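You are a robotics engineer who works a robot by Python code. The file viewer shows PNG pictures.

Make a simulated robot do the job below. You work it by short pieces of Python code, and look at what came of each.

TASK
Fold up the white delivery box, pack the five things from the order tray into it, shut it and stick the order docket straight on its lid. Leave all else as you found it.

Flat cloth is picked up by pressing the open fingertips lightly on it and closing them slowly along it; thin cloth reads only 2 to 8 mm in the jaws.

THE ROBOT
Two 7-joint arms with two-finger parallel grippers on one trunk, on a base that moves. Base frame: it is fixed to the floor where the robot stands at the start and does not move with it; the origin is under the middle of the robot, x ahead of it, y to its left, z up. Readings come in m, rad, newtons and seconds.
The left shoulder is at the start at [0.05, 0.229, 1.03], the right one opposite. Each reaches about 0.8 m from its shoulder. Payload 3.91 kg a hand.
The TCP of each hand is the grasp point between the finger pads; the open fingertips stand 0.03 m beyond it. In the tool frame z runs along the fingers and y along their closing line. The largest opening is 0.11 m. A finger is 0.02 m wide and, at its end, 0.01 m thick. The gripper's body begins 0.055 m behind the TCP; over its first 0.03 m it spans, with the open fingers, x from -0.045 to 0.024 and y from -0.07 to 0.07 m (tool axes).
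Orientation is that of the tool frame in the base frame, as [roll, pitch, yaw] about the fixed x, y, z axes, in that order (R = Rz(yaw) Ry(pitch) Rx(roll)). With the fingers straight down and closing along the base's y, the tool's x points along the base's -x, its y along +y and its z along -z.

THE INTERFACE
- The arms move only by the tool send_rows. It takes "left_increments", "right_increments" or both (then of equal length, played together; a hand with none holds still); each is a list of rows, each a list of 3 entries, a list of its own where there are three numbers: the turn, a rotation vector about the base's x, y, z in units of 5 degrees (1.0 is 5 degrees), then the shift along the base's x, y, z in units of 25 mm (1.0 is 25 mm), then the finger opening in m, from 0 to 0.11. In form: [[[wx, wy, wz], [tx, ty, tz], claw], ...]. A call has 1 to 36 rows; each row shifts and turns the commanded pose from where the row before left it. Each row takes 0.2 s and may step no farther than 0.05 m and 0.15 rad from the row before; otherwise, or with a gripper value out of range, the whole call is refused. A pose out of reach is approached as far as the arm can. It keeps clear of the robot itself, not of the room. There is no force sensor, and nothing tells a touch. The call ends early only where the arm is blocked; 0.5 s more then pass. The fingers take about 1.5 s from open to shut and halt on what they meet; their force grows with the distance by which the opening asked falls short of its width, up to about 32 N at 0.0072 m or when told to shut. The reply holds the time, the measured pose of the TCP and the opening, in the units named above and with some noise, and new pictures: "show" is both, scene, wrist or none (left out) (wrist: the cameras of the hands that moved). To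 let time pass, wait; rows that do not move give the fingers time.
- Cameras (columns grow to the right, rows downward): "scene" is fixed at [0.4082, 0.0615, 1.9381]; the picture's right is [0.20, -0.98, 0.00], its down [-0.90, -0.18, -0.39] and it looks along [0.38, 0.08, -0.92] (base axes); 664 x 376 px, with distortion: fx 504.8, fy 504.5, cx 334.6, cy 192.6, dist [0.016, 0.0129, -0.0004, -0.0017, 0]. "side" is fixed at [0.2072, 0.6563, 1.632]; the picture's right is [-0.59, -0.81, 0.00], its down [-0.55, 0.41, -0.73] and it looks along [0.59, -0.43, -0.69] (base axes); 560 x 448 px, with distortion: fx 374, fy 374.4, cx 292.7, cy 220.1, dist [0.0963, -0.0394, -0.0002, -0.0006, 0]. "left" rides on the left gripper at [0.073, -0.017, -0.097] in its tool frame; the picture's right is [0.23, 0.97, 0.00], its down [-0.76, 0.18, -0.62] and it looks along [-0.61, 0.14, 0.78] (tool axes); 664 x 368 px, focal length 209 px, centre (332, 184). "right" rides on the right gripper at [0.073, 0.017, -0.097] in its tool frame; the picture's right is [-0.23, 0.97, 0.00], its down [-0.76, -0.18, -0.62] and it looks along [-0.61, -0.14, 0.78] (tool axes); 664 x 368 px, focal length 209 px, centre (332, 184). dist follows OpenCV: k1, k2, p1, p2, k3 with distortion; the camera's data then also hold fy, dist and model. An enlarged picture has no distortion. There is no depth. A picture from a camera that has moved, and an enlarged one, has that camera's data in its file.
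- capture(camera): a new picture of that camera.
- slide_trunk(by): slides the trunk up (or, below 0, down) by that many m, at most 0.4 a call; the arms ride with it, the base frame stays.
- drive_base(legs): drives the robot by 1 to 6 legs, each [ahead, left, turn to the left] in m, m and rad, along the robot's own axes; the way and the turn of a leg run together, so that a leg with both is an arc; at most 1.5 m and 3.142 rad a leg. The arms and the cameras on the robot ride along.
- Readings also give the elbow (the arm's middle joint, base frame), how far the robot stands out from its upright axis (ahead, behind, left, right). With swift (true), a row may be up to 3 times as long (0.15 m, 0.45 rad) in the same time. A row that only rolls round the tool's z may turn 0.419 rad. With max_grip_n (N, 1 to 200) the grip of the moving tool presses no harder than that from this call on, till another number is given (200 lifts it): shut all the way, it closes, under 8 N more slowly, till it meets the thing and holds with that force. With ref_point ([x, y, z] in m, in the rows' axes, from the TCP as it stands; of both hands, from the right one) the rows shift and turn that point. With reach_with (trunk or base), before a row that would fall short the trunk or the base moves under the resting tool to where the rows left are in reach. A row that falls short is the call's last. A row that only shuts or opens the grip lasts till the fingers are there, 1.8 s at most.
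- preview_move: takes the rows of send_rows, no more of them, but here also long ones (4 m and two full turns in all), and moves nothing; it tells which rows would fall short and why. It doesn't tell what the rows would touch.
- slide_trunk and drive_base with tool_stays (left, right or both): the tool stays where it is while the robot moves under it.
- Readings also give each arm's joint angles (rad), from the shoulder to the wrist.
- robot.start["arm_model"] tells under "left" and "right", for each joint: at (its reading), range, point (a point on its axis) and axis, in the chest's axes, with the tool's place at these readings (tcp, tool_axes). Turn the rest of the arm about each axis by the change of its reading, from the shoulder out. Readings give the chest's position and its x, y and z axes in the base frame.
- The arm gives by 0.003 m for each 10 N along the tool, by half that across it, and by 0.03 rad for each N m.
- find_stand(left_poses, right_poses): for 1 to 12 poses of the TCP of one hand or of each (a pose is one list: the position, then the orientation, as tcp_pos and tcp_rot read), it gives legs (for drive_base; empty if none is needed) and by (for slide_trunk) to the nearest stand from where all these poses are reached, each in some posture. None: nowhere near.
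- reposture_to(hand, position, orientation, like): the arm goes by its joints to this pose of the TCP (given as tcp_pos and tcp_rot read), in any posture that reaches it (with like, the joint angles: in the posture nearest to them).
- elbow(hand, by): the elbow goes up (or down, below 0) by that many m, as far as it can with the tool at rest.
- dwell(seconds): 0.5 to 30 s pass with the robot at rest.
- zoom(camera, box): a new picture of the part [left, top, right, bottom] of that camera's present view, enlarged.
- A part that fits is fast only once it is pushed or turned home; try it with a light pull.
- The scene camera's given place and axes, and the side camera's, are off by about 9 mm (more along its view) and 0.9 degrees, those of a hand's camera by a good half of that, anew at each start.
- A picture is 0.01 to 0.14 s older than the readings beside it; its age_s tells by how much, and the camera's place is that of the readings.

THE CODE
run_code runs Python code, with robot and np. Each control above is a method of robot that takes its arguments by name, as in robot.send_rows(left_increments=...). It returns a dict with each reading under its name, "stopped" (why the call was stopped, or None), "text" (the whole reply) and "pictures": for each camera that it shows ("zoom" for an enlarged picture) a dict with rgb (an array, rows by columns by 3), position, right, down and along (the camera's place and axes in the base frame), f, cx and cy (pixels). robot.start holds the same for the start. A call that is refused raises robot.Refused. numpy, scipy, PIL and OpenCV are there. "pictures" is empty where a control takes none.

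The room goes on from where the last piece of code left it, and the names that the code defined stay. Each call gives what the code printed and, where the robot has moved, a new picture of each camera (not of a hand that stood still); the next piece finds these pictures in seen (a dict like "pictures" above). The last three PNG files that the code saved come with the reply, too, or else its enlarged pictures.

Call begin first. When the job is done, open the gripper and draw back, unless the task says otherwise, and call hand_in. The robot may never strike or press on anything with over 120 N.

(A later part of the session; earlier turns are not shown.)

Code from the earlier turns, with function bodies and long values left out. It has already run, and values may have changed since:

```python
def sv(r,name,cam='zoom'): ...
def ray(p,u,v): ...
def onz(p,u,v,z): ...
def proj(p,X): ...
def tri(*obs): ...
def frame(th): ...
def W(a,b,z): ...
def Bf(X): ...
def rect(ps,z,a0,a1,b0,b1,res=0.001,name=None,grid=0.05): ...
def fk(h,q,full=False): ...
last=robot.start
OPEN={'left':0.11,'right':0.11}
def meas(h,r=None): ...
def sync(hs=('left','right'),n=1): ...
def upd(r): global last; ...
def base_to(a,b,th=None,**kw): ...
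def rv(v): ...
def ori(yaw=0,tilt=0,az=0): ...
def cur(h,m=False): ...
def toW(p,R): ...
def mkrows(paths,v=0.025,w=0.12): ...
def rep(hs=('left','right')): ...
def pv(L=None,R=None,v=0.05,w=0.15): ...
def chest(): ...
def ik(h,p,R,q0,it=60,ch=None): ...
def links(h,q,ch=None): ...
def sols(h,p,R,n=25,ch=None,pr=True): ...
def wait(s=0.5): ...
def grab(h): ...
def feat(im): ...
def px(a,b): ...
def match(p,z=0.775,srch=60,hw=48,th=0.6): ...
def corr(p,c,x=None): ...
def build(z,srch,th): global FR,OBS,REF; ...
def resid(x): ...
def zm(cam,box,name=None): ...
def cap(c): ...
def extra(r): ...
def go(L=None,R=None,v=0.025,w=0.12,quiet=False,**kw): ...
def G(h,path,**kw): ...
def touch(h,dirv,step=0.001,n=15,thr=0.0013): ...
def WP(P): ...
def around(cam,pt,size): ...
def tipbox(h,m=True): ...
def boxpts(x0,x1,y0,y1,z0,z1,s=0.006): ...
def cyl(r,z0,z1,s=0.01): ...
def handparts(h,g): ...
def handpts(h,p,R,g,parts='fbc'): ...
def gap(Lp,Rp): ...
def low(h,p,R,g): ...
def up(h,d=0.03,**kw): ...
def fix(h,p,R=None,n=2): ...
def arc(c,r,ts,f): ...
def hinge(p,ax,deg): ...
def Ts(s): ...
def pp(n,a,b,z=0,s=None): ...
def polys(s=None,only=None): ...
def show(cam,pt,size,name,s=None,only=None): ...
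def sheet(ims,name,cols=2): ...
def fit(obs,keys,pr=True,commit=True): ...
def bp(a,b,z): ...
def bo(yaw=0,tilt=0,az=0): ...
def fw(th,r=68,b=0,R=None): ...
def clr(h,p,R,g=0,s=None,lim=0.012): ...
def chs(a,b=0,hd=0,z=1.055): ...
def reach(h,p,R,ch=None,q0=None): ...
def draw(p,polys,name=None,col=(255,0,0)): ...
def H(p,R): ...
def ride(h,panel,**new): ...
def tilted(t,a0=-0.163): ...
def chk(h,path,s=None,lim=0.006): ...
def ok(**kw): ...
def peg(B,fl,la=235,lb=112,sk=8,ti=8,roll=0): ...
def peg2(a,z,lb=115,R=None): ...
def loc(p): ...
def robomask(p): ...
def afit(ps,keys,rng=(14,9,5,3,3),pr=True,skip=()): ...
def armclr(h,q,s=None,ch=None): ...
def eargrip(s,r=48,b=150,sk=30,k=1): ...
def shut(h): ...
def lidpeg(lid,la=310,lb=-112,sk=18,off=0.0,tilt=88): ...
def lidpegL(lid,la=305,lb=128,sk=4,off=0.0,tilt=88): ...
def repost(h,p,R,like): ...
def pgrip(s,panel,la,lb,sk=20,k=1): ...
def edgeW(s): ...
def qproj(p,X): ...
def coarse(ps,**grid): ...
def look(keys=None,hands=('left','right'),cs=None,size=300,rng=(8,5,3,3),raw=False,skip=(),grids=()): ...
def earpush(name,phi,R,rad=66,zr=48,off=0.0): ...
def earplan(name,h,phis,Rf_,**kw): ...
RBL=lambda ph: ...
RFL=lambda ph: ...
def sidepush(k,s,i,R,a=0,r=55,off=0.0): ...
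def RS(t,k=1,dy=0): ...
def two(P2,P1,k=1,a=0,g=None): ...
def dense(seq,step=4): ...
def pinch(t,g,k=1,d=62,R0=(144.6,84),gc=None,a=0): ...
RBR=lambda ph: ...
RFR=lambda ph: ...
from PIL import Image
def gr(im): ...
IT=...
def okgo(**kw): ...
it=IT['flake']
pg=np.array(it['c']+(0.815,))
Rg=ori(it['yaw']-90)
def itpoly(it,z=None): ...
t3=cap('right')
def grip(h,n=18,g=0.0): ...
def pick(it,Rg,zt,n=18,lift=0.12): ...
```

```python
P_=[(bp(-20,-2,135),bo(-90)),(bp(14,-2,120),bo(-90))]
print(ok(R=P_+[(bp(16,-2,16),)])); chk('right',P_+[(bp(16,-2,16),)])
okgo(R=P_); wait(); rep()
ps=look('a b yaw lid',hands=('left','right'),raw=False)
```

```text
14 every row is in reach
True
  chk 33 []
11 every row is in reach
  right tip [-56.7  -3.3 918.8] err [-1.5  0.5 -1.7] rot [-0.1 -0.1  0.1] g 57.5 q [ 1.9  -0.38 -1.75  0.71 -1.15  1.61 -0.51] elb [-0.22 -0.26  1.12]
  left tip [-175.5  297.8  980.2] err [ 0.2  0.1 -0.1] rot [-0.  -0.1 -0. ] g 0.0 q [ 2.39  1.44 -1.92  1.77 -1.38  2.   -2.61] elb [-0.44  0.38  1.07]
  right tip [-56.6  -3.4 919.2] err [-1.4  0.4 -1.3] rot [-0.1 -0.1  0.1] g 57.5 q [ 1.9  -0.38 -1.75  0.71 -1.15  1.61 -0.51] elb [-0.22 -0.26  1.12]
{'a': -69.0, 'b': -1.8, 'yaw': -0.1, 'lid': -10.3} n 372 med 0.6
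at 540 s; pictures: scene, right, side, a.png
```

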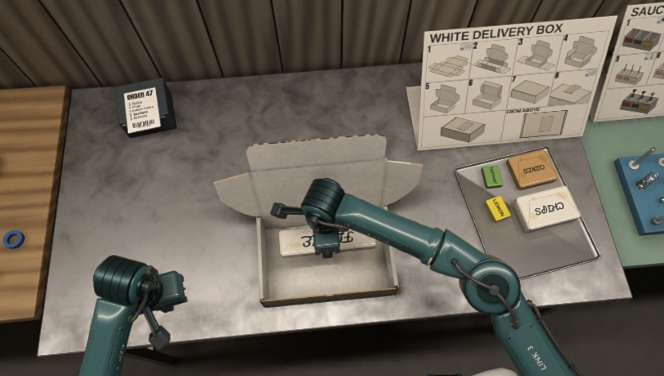

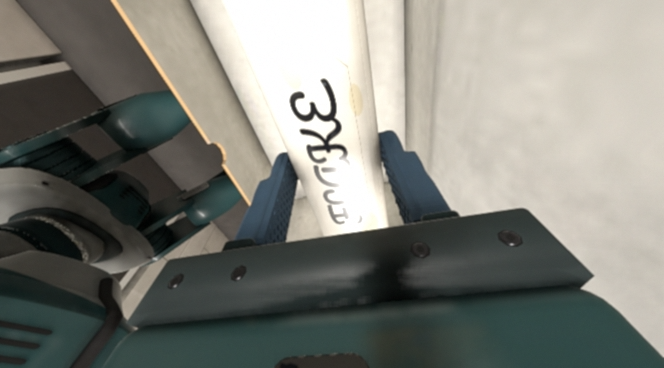

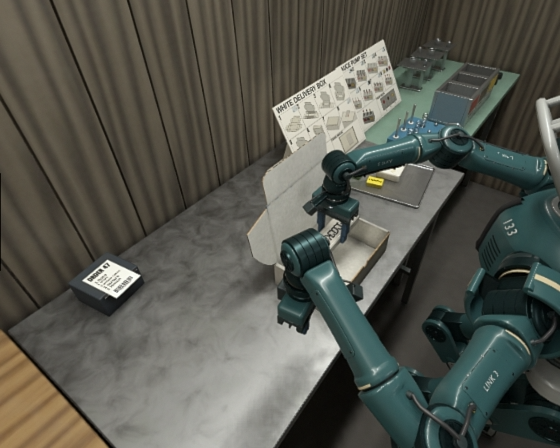

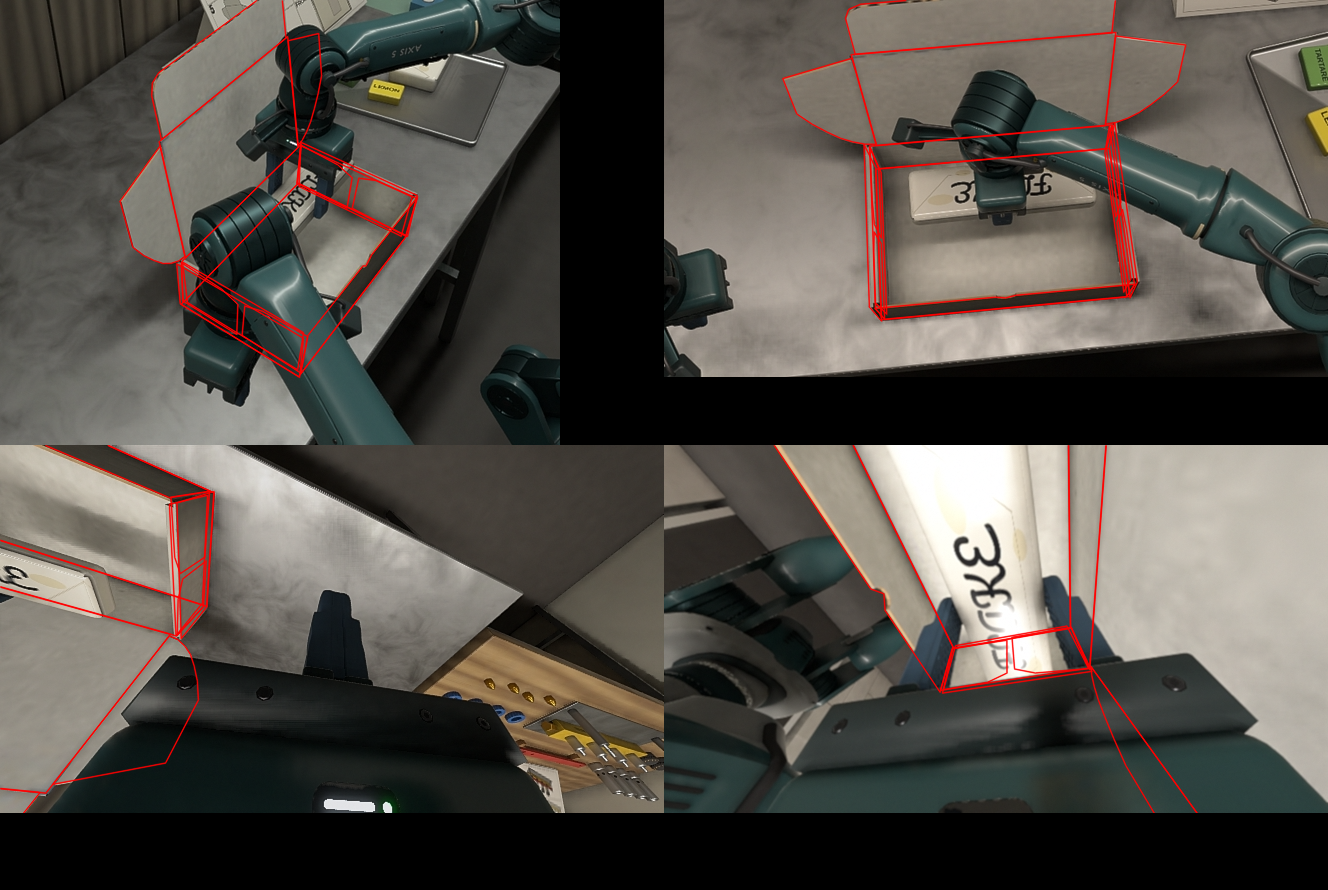

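```python
def place(p_,R_,zt,gopen):
    q_=np.array([p_[0],p_[1],zt+0.012]); okgo(R=[(q_,R_)],v=0.02); wait(); fix('right',q_,R_)
    e=cur('right',True)[0][2]-zt
    go(R=[(cur('right')[0]-[0,0,e],)],v=0.005); wait(); rep(['right'])
    go(R=[(None,None,gopen)],quiet=True); wait(); rep(['right'])
place(bp(16,-2,0),bo(-90),0.8152,0.070)
up('right',0.03,v=0.015)
P_=[(bp(-20,-2,47),bo(-90),0.02),(bp(-42,-2,47),),(bp(-42,-2,14),)]
chk('right',P_+[(bp(8,-2,14),)]); okgo(R=P_,v=0.015)
t3=cap('right'); t4=cap('left')
Image.fromarray(np.vstack([t3['rgb'],t4['rgb']])).save('a.png')
```

```text
2 every row is in reach
  right tip [-52.1  -3.1 825.8] err [ 0.9  0.7 -1.4] rot [-0.2 -0.1  0.1] g 57.5 q [ 1.74 -0.36 -1.84  0.78 -1.23  1.45 -0.47] elb [-0.21 -0.26  1.07]
  right tip [-54.4  -4.2 815.1] err [-1.  -0.5 -1.8] rot [-0.   0.1  0.2] g 57.5 q [ 1.74 -0.37 -1.88  0.79 -1.2   1.42 -0.47] elb [-0.21 -0.26  1.07]
  right tip [-54.3  -4.1 815.4] err [-0.9 -0.4 -1.5] rot [ 0.1 -0.   0.3] g 57.5 q [ 1.74 -0.37 -1.88  0.79 -1.2   1.42 -0.47] elb [-0.21 -0.26  1.07]
  right tip [-54.3  -4.1 815.4] err [-0.9 -0.4 -1.5] rot [ 0.1 -0.   0.3] g 69.5 q [ 1.74 -0.37 -1.88  0.79 -1.2   1.42 -0.47] elb [-0.21 -0.26  1.07]
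  right tip [-54.2  -3.9 846. ] err [-0.8 -0.2 -0.9] rot [-0.   0.   0.3] g 69.5 q [ 1.79 -0.37 -1.85  0.78 -1.18  1.47 -0.48] elb [-0.21 -0.26  1.09]
  chk 9 []
3 every row is in reach
  right tip [-111.6   -3.6  814. ] err [-0.6  0.1 -0.5] rot [0.2 0.  0.1] g 24.6 q [ 1.79 -0.28 -1.87  1.13 -1.22  1.35 -0.24] elb [-0.2  -0.29  1.09]
at 549 s; pictures: scene, right, side, a.png
```

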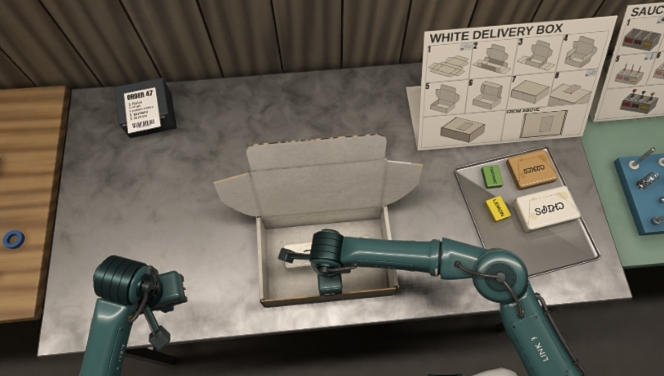

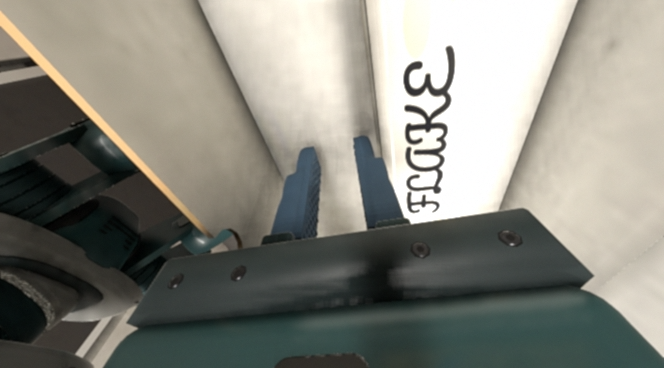

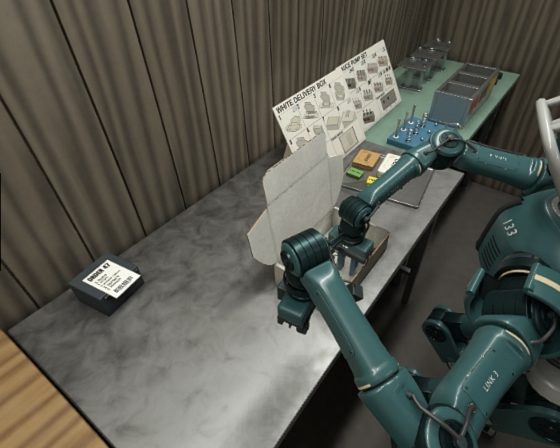

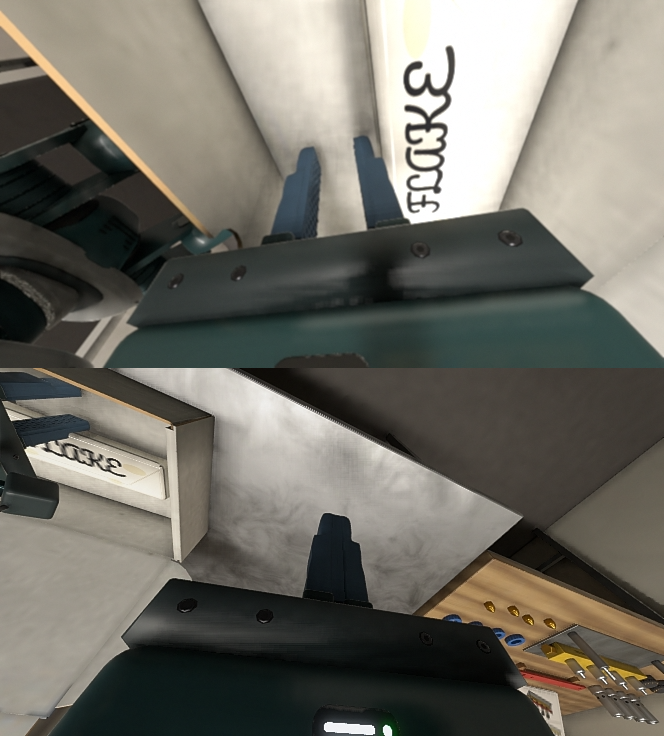

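```python
okgo(R=[(bp(10.5,-2,14),)],v=0.006); wait(); rep(['right'])
go(R=[(bp(-10,-2,16),),(bp(-20,-2,130),),(bp(-40,-230,135),bo(-85),0.094)])
ps=look('a b yaw lid',hands=('left',))
t1=zm('scene',around('scene',bp(0,0,30),170)); rect(t1,0.832,-0.18,0.05,-0.16,0.16,0.0004,'b.png')
```

```text
2 every row is in reach
  right tip [-59.6  -5.3 812.6] err [-1.1 -1.5 -1.9] rot [0.2 0.  0.1] g 19.2 q [ 1.73 -0.34 -1.87  0.84 -1.22  1.41 -0.44] elb [-0.2  -0.26  1.08]
  right tip [-59.6  -5.3 812.5] err [-1.1 -1.5 -2. ] rot [0.2 0.  0.1] g 19.2 q [ 1.73 -0.34 -1.87  0.84 -1.22  1.41 -0.44] elb [-0.2  -0.26  1.08]
  right tip [-109.8 -231.1  935. ] err [-0.5  0.6 -0.5] rot [-0.1  0.1  0.2] g 94.1 q [ 2.05  0.46 -1.77  1.73 -1.15  1.53 -0.44] elb [-0.23 -0.51  1.16]
{'a': -69.0, 'b': -1.1, 'yaw': -0.2, 'lid': -10.0} n 467 med 0.6
at 555 s; pictures: scene, right, side, a.png, b.png
```

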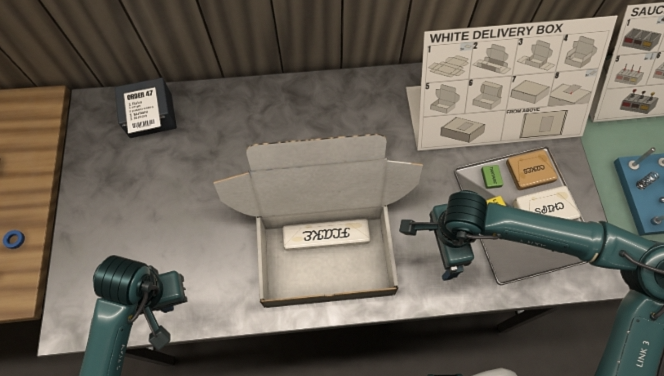

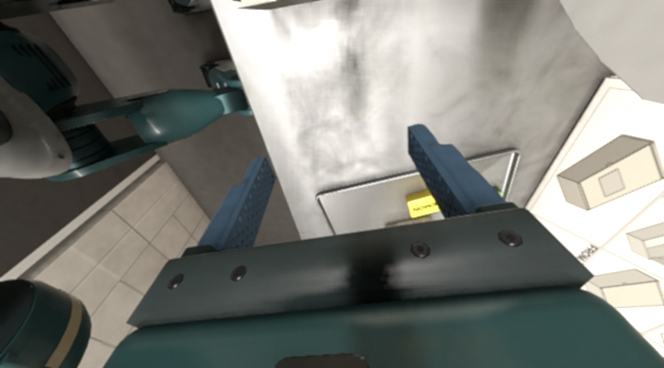

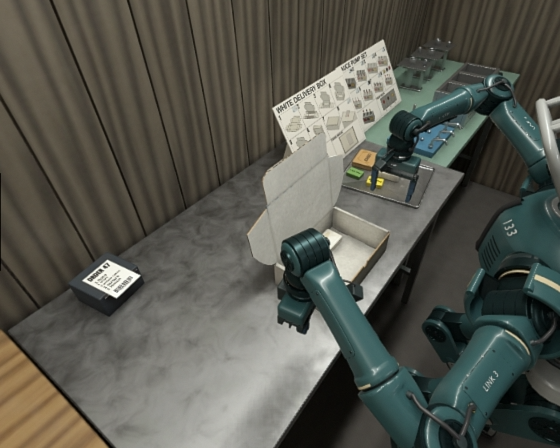

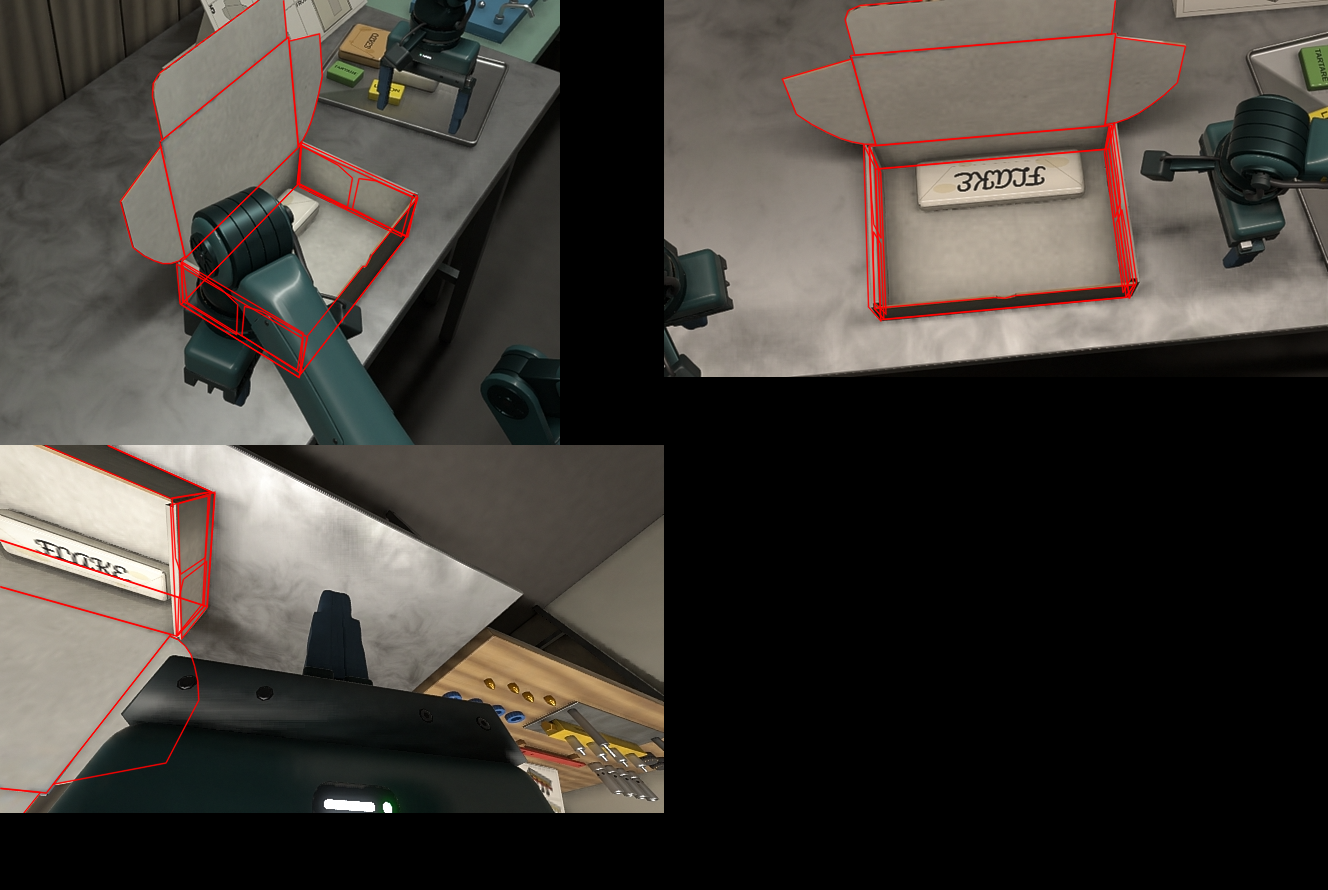

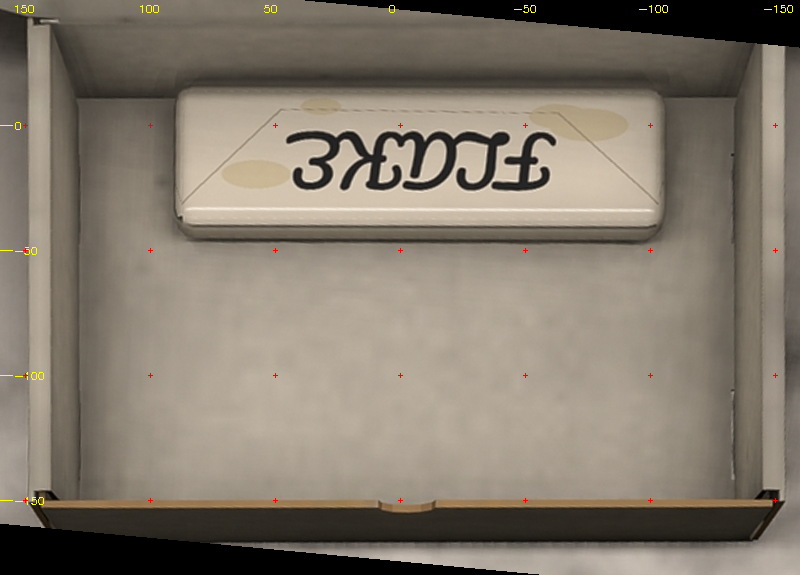

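```python
it=IT['cakes']; Rg=ori(it['yaw']-90); pg=np.array(it['c']+(0.815,))
P_=[((-0.06,-0.48,0.93),Rg,0.096),(pg+[0,0,0.05],)]
print(ok(R=P_+[(pg,)]))
okgo(R=P_); wait(); fix('right',pg+[0,0,0.05],Rg); rep()
t3=cap('right'); rect(t3,0.829,0.0,0.2,-0.62,-0.40,0.0003,'a.png')
```

```text
11 every row is in reach
True
10 every row is in reach
  right tip [ 103.1 -514.5  863.4] err [-0.9  0.5 -1.6] rot [0.2 0.4 0.3] g 95.1 q [ 1.72  0.39 -1.85  0.38 -1.31  1.62 -1.75] elb [-0.19 -0.49  1.07]
  left tip [-175.5  297.7  980.2] err [ 0.1  0.  -0.1] rot [-0.1 -0.  -0. ] g 0.0 q [ 2.39  1.44 -1.92  1.76 -1.37  2.   -2.61] elb [-0.44  0.37  1.07]
  right tip [ 103.4 -514.9  863.5] err [-0.2 -0.7 -2. ] rot [0.2 0.2 0.1] g 95.1 q [ 1.72  0.39 -1.86  0.39 -1.31  1.61 -1.74] elb [-0.19 -0.49  1.07]
at 561 s; pictures: scene, right, side, a.png
```

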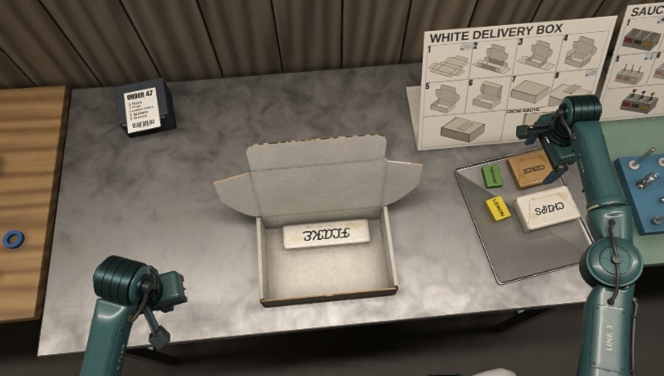

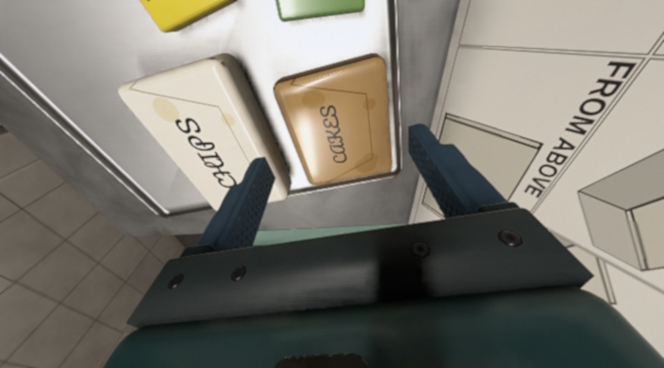

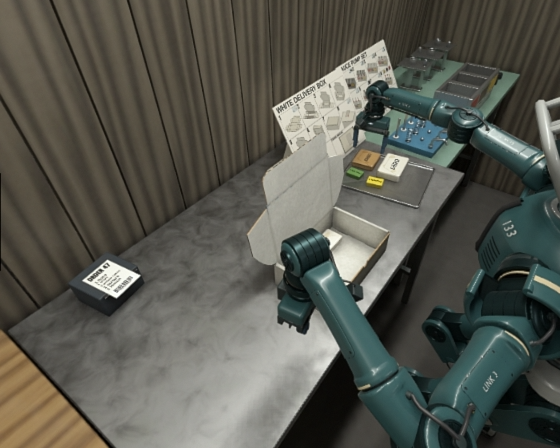

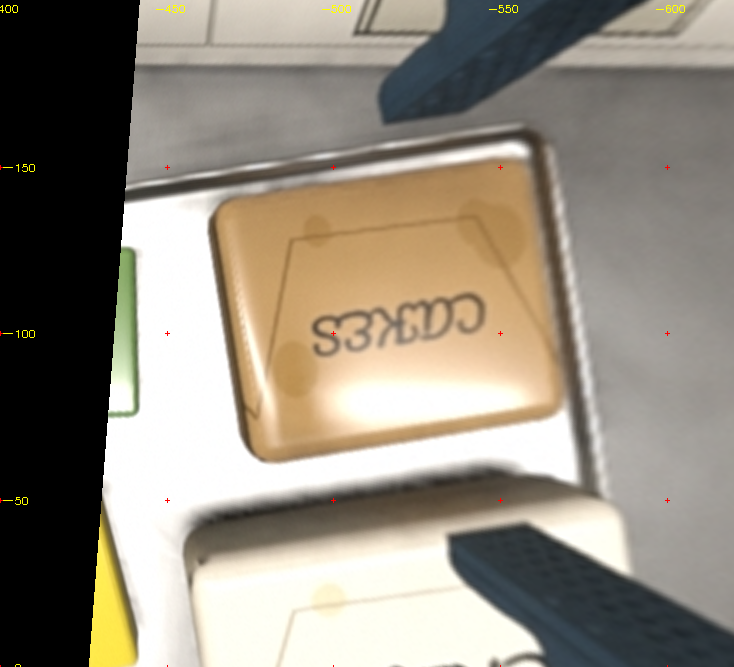

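```python
it['c']=(0.106,-0.516)
pick(it,Rg,0.816,lift=0.06)
P_=[((-0.03,-0.46,0.935),Rg),(bp(-30,-240,135),bo(-45)),(bp(-22,-66,125),bo(0))]
chk('right',P_+[(bp(-22,-66,16),None,0.092)])
okgo(R=P_); wait(); rep()
t3=cap('right'); t1=zm('scene',around('scene',bp(0,0,30),200))
Image.fromarray(np.vstack([t3['rgb'],t1['rgb']])).save('a.png')
```

```text
right tip [ 105.7 -516.5  827.2] err [-0.3 -0.5 -0.8] rot [0.1 0.3 0.2] g 95.1 q [ 1.65  0.39 -1.85  0.39 -1.31  1.55 -1.75] elb [-0.19 -0.49  1.05]
  right tip [ 105.6 -514.8  817.1] err [-1.4 -0.5  0.1] rot [ 0.3 -0.2  0.4] g 95.1 q [ 1.64  0.4  -1.85  0.42 -1.31  1.52 -1.73] elb [-0.2  -0.49  1.04]
  right tip [ 105.6 -514.9  817. ] err [-1.4 -0.6  0. ] rot [ 0.3 -0.2  0.4] g 95.1 q [ 1.64  0.41 -1.85  0.42 -1.31  1.52 -1.73] elb [-0.2  -0.49  1.04]
right grip 84.8 None []
  right tip [ 105.9 -514.9  817.2] err [-1.1 -0.6  0.2] rot [0.2 0.1 0.3] g 84.7 q [ 1.64  0.39 -1.85  0.39 -1.31  1.53 -1.74] elb [-0.19 -0.49  1.04]
  right tip [ 105.9 -516.2  835. ] err [-1.1 -1.9 -2. ] rot [0.2 0.1 0.3] g 84.7 q [ 1.67  0.39 -1.85  0.38 -1.32  1.56 -1.74] elb [-0.19 -0.49  1.05]
  right tip [ 105.1 -514.6  877.3] err [-1.9 -0.3  0.3] rot [0.2 0.2 0.3] g 84.7 q [ 1.72  0.35 -1.84  0.3  -1.32  1.64 -1.78] elb [-0.19 -0.48  1.07]
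  chk 35 []
15 every row is in reach
  right tip [-92.7 -69.3 924.7] err [-1.4 -2.3 -0.8] rot [0.1 0.4 0.1] g 84.7 q [ 1.89 -0.06 -1.62  1.24 -1.24  1.61 -1.85] elb [-0.19 -0.35  1.13]
  left tip [-175.5  297.6  980.2] err [ 0.1 -0.1 -0.1] rot [-0.1 -0.  -0. ] g 0.0 q [ 2.39  1.44 -1.92  1.77 -1.37  2.   -2.61] elb [-0.44  0.37  1.07]
  right tip [-92.6 -69.1 924.2] err [-1.4 -2.1 -1.3] rot [ 0.3  0.4 -0. ] g 84.7 q [ 1.88 -0.06 -1.62  1.24 -1.24  1.61 -1.85] elb [-0.19 -0.35  1.13]
at 573 s; pictures: scene, right, side, a.png
```

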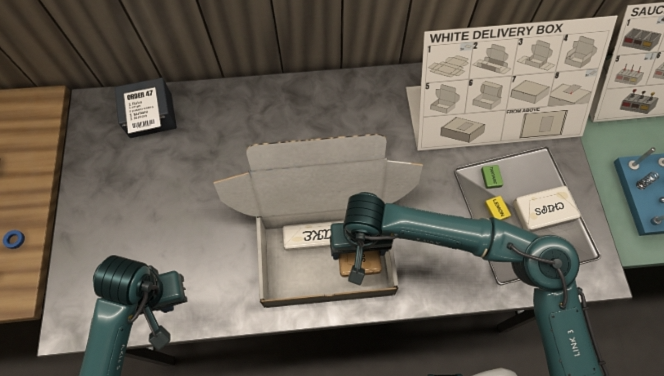

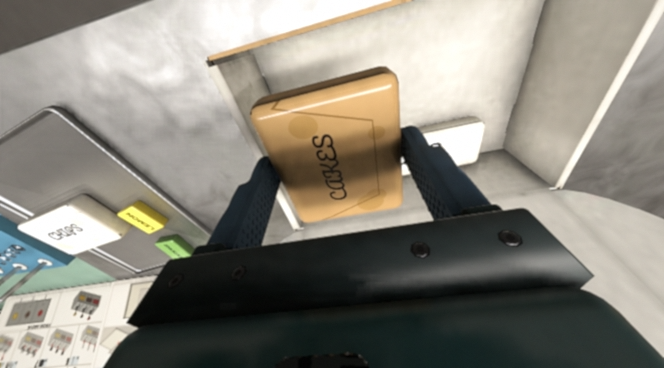

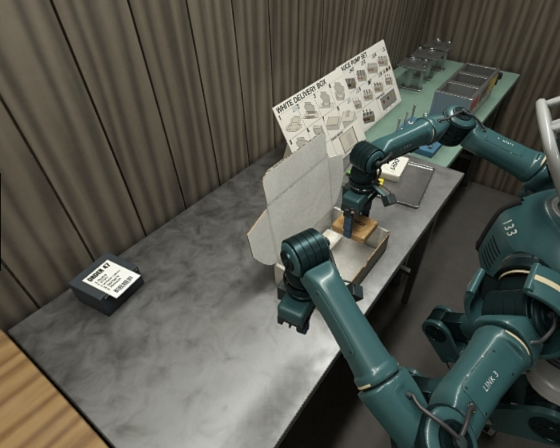

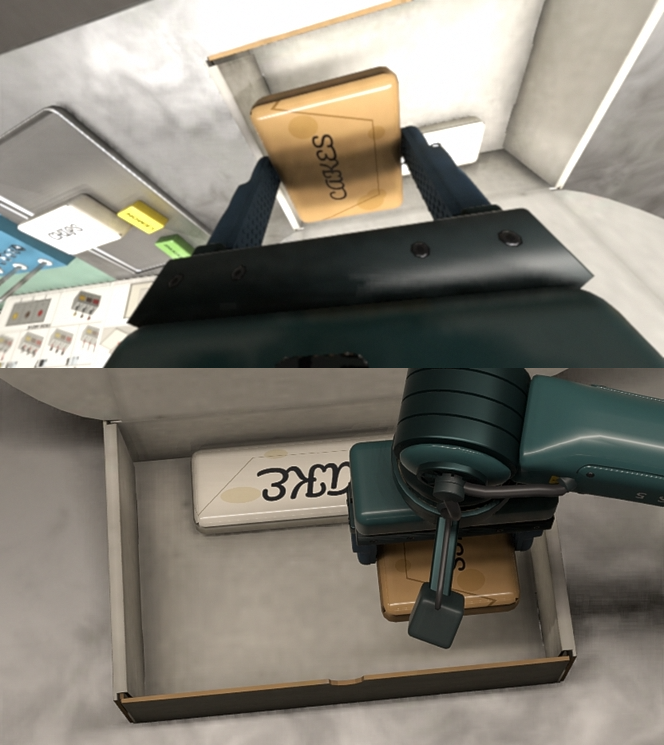

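```python
okgo(R=[(bp(-25,-66,52),bo(0))],v=0.02); wait(); fix('right',bp(-25,-66,52),bo(0)); wait(); rep(['right'])
t3=cap('right'); zt_=cur('right',True)[0][2]+0.011
rect(t3,zt_,-0.18,0.03,-0.16,0.05,0.0003,'a.png')
```

```text
2 every row is in reach
  right tip [-93.7 -69.7 850.3] err [ 0.5 -2.6 -2.2] rot [ 0.1 -0.1  0.4] g 84.7 q [ 1.79 -0.04 -1.72  1.32 -1.32  1.47 -1.81] elb [-0.18 -0.35  1.09]
  right tip [-95.3 -67.5 851.3] err [-0.9 -1.7 -0.8] rot [-0.   0.   0.3] g 84.7 q [ 1.79 -0.05 -1.73  1.32 -1.32  1.47 -1.8 ] elb [-0.19 -0.35  1.1 ]
at 577 s; pictures: scene, right, side, a.png
```

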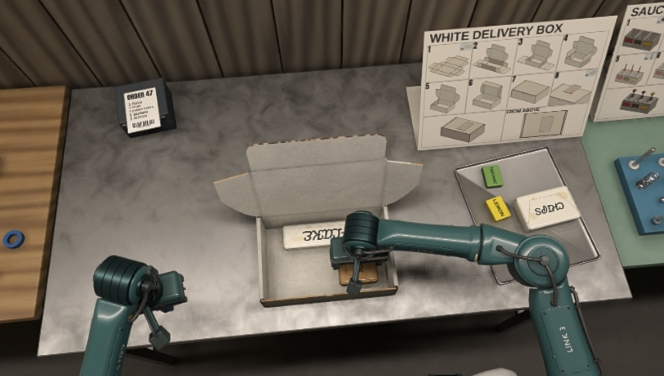

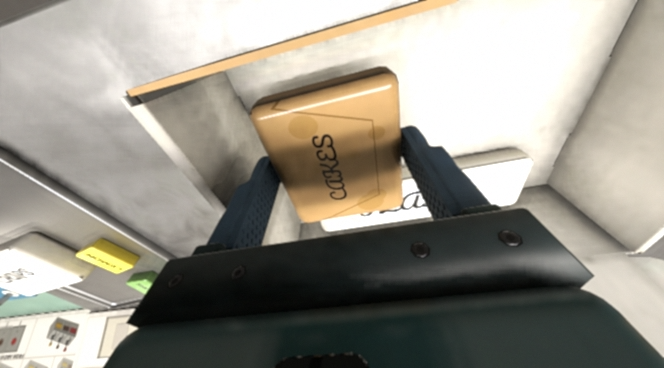

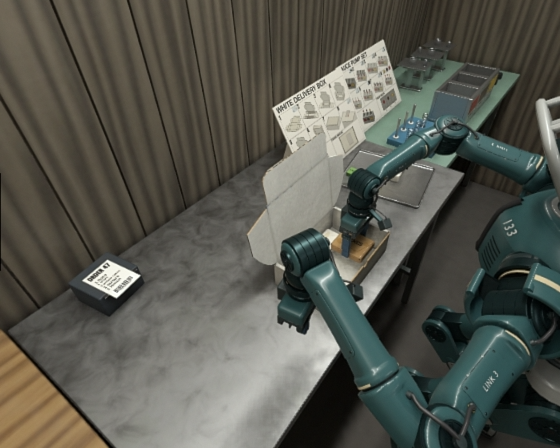

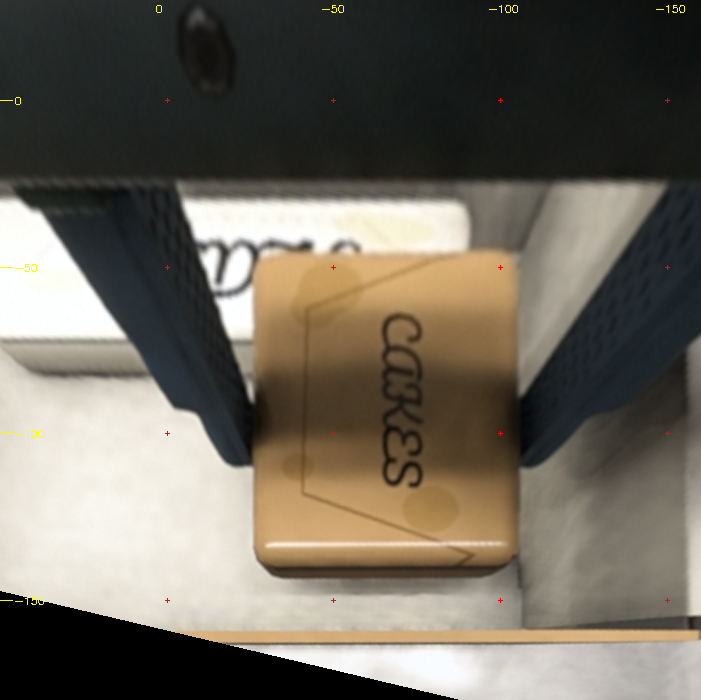

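```python
place(bp(-26.5,-66,0),bo(0),0.8178,0.093)
up('right',0.03,v=0.01); up('right',0.09)
okgo(R=[(bp(-40,-230,135),bo(-50),0.1),((-0.06,-0.40,0.935),ori(-81.3))])
base_to(-0.532,-0.085); wait(); sync()
it=IT['chips']; Rg=ori(it['yaw']-90); pg=np.array(it['c']+(0.816,))
okgo(R=[((-0.02,-0.5,0.92),Rg,0.102),(pg+[0,0,0.055],)]); wait(); fix('right',pg+[0,0,0.055],Rg); rep()
t3=cap('right'); rect(t3,0.837,-0.1,0.1,-0.62,-0.40,0.0003,'a.png')
t1=zm('scene',around('scene',bp(0,0,30),170)); rect(t1,0.830,-0.18,0.05,-0.16,0.16,0.0004,'b.png')
```

```text
1 every row is in reach
  right tip [-95.9 -67.4 829. ] err [-0.1 -0.4 -0.8] rot [-0.3 -0.1  0.3] g 84.7 q [ 1.76 -0.05 -1.75  1.34 -1.35  1.44 -1.8 ] elb [-0.18 -0.35  1.09]
  right tip [-96.4 -66.7 818.1] err [-0.2 -1.7 -0.7] rot [ 0.2 -0.3 -0.1] g 84.7 q [ 1.74 -0.05 -1.76  1.34 -1.36  1.41 -1.78] elb [-0.18 -0.35  1.08]
  right tip [-96.4 -66.8 818. ] err [-0.3 -1.8 -0.8] rot [ 0.2 -0.3 -0.1] g 84.7 q [ 1.74 -0.05 -1.76  1.34 -1.36  1.41 -1.78] elb [-0.18 -0.35  1.08]
  right tip [-96.2 -67.  818.3] err [-0.  -2.1 -0.5] rot [-0.   0.2  0.5] g 92.3 q [ 1.74 -0.05 -1.76  1.33 -1.36  1.42 -1.8 ] elb [-0.18 -0.35  1.08]
  right tip [-96.6 -67.3 847.9] err [-0.4 -2.4 -0.9] rot [-0.1 -0.1  0.5] g 92.3 q [ 1.78 -0.05 -1.72  1.32 -1.32  1.47 -1.8 ] elb [-0.19 -0.36  1.09]
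  right tip [-97.6 -66.  937.5] err [-1.4 -1.1 -1.3] rot [0.  0.1 0.5] g 92.3 q [ 1.91 -0.06 -1.61  1.24 -1.23  1.63 -1.84] elb [-0.2  -0.35  1.14]
10 every row is in reach
  right tip [ -61.3 -402.2  933.5] err [-1.3 -2.2 -1.5] rot [0.1 0.3 0.1] g 99.5 q [ 2.04  0.82 -1.84  1.64 -1.24  1.64 -0.93] elb [-0.28 -0.6   1.13]
base [-0.5338 -0.0842  0.    ] -0.3820313138953804
6 every row is in reach
  right tip [  -1.9 -523.4  870.6] err [-0.4 -2.9 -0.4] rot [-0.1 -0.1  0.3] g 101.5 q [ 1.89  0.96 -1.9   1.19 -1.38  1.58 -1.54] elb [-0.3  -0.56  1.08]
  left tip [-174.2  372.5  981. ] err [0. 0. 0.] rot [0. 0. 0.] g 0.0 q [ 2.39  1.44 -1.92  1.76 -1.37  2.   -2.61] elb [-0.44  0.45  1.07]
  right tip [  -1.8 -521.9  871.8] err [-0.8 -2.5 -0.1] rot [-0.2 -0.2  0.1] g 101.5 q [ 1.89  0.96 -1.9   1.19 -1.38  1.58 -1.53] elb [-0.3  -0.56  1.08]
at 594 s; pictures: scene, right, left, side, a.png, b.png
```

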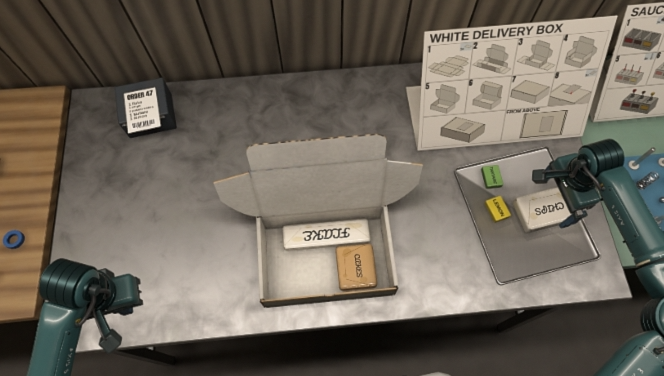

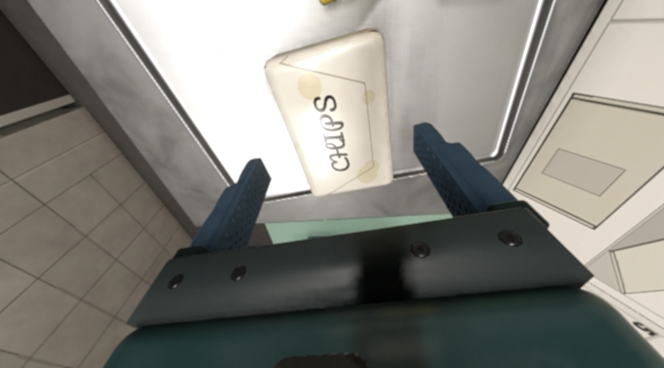

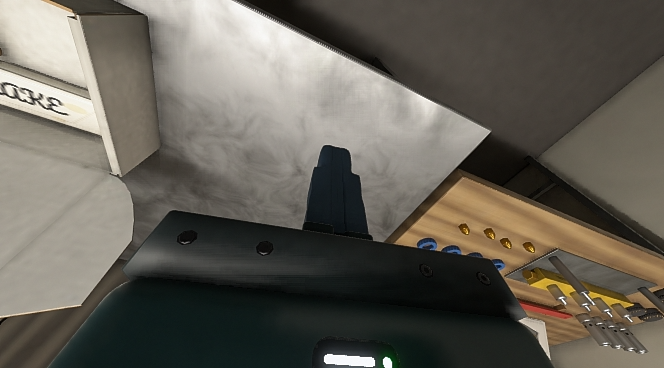

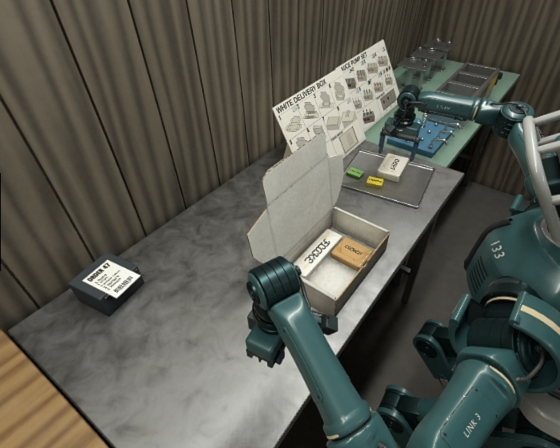

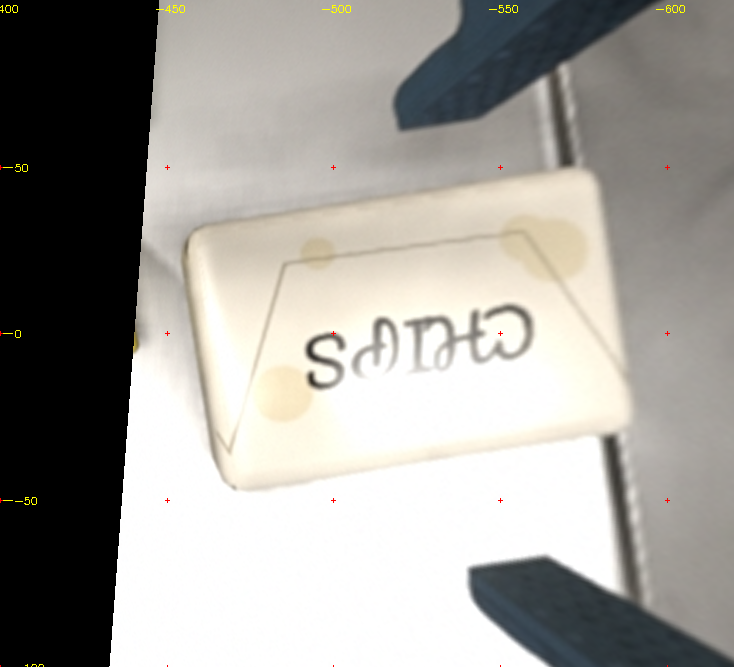

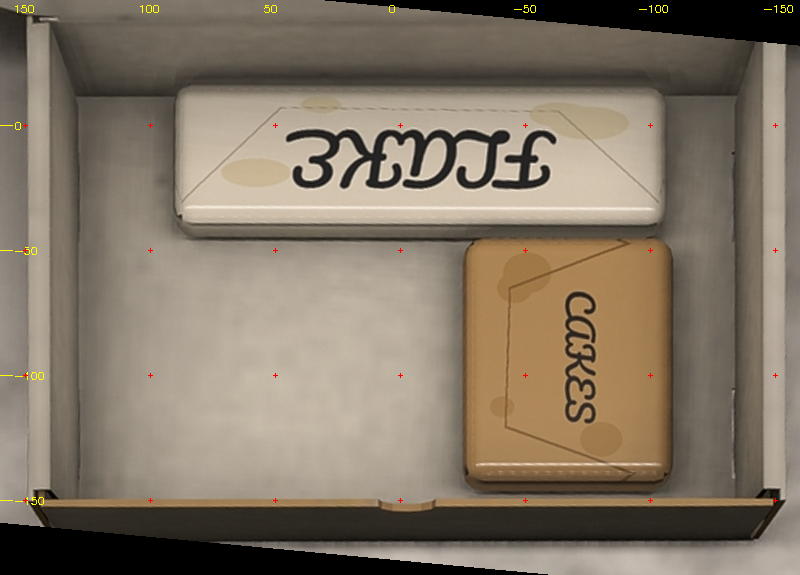

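```python
it['c']=(0.001,-0.522)
pick(it,Rg,0.823,lift=0.115)
P_=[((-0.09,-0.35,0.94),bo(-90)),((-0.098,0.044,0.94),bo(-90))]
print(ok(R=P_+[((-0.098,0.044,0.823),)]))
chk('right',P_+[((-0.098,0.044,0.823),None,0.09)])
okgo(R=P_); wait(); rep()
```

```text
right tip [   1.2 -522.9  835.2] err [ 0.2 -0.9  0.2] rot [-0.3 -0.1  0.1] g 101.5 q [ 1.82  0.97 -1.9   1.19 -1.4   1.51 -1.54] elb [-0.3  -0.56  1.07]
  right tip [   1.8 -522.1  821.2] err [-0.1 -0.7 -0.5] rot [ 0.2 -0.3  0.2] g 101.5 q [ 1.82  0.96 -1.95  1.18 -1.37  1.47 -1.54] elb [-0.29 -0.56  1.07]
  right tip [   1.7 -522.2  821.3] err [-0.1 -0.8 -0.4] rot [ 0.2 -0.3  0.2] g 101.5 q [ 1.82  0.96 -1.95  1.18 -1.37  1.47 -1.54] elb [-0.29 -0.56  1.07]
right grip 84.8 None []
  right tip [   1.8 -522.1  821.3] err [-0.1 -0.7 -0.4] rot [ 0.2 -0.3  0.2] g 84.7 q [ 1.82  0.96 -1.95  1.18 -1.37  1.47 -1.54] elb [-0.29 -0.56  1.07]
  right tip [   1.2 -522.8  842.8] err [-0.6 -1.4  1.1] rot [ 0.3 -0.3  0.1] g 84.7 q [ 1.86  0.96 -1.94  1.18 -1.37  1.51 -1.54] elb [-0.3  -0.56  1.07]
  right tip [   0.7 -522.9  937. ] err [-1.2 -1.5  0.3] rot [ 0.3 -0.3  0.1] g 84.7 q [ 2.    0.91 -1.87  1.09 -1.36  1.72 -1.57] elb [-0.3  -0.55  1.11]
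15 every row is in reach
True
  chk 36 [(35, {'f:F': 4})]
12 every row is in reach
  right tip [-98.3  42.6 939.8] err [-0.3 -1.4 -0.2] rot [-0.  -0.1  0.1] g 84.7 q [ 1.99 -0.18 -1.71  1.11 -1.1   1.57 -0.31] elb [-0.21 -0.24  1.15]
  left tip [-174.2  372.6  980.9] err [ 0.   0.1 -0.1] rot [0. 0. 0.] g 0.0 q [ 2.39  1.44 -1.92  1.77 -1.37  2.   -2.61] elb [-0.44  0.45  1.07]
  right tip [-98.2  42.7 940.2] err [-0.2 -1.3  0.2] rot [-0.  -0.1  0.1] g 84.7 q [ 1.99 -0.19 -1.71  1.11 -1.1   1.57 -0.31] elb [-0.21 -0.24  1.15]
at 608 s; pictures: scene, right, side
```

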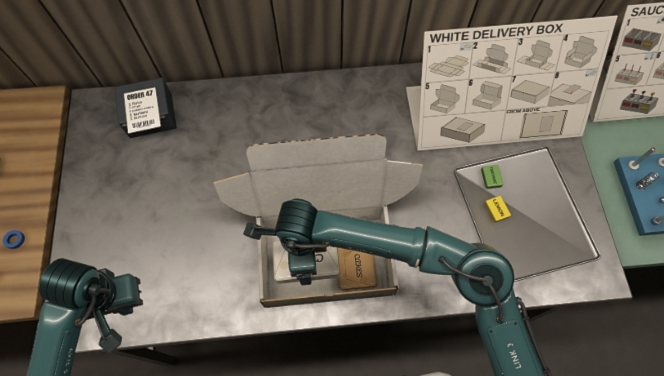

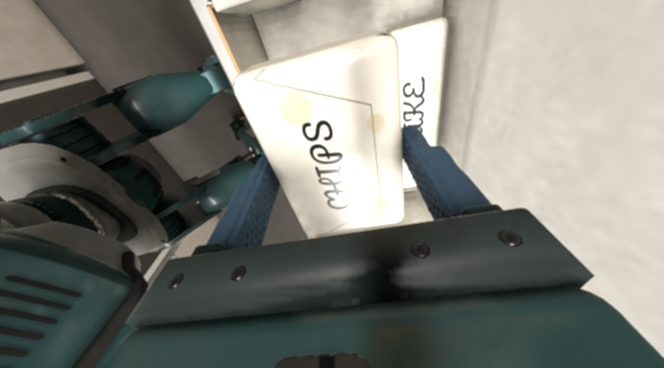

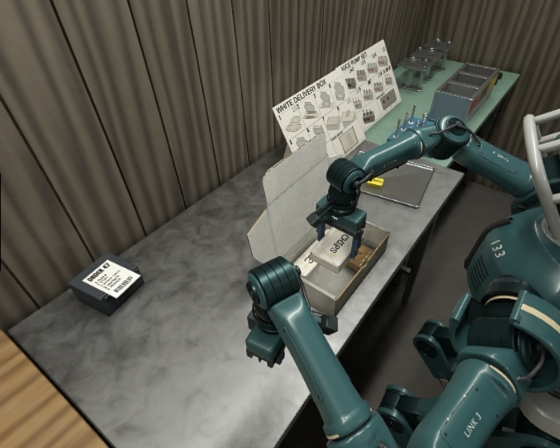

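```python
q_=np.array((-0.0975,0.0455,0.858)); okgo(R=[(q_,bo(-90))],v=0.015); wait(); fix('right',q_,bo(-90)); wait(); rep(['right'])
t3=cap('right'); zt_=cur('right',True)[0][2]+0.014
rect(t3,zt_,-0.18,0.0,-0.08,0.15,0.0003,'a.png')
t1=zm('scene',around('scene',bp(0,0,30),170),'b.png'); zm('side',around('side',bp(-20,20,50),120),'c.png')
```

```text
2 every row is in reach
  right tip [-98.6  44.2 859.5] err [-1.1 -1.3  1.5] rot [-0.  -0.1  0.1] g 84.7 q [ 1.88 -0.19 -1.82  1.19 -1.17  1.41 -0.27] elb [-0.2  -0.24  1.12]
  right tip [-98.7  44.6 857.6] err [-0.4 -1.7 -0.6] rot [-0.  -0.3  0.2] g 84.7 q [ 1.88 -0.19 -1.82  1.19 -1.17  1.41 -0.26] elb [-0.2  -0.24  1.12]
at 612 s; pictures: scene, right, side, a.png, b.png, c.png
```

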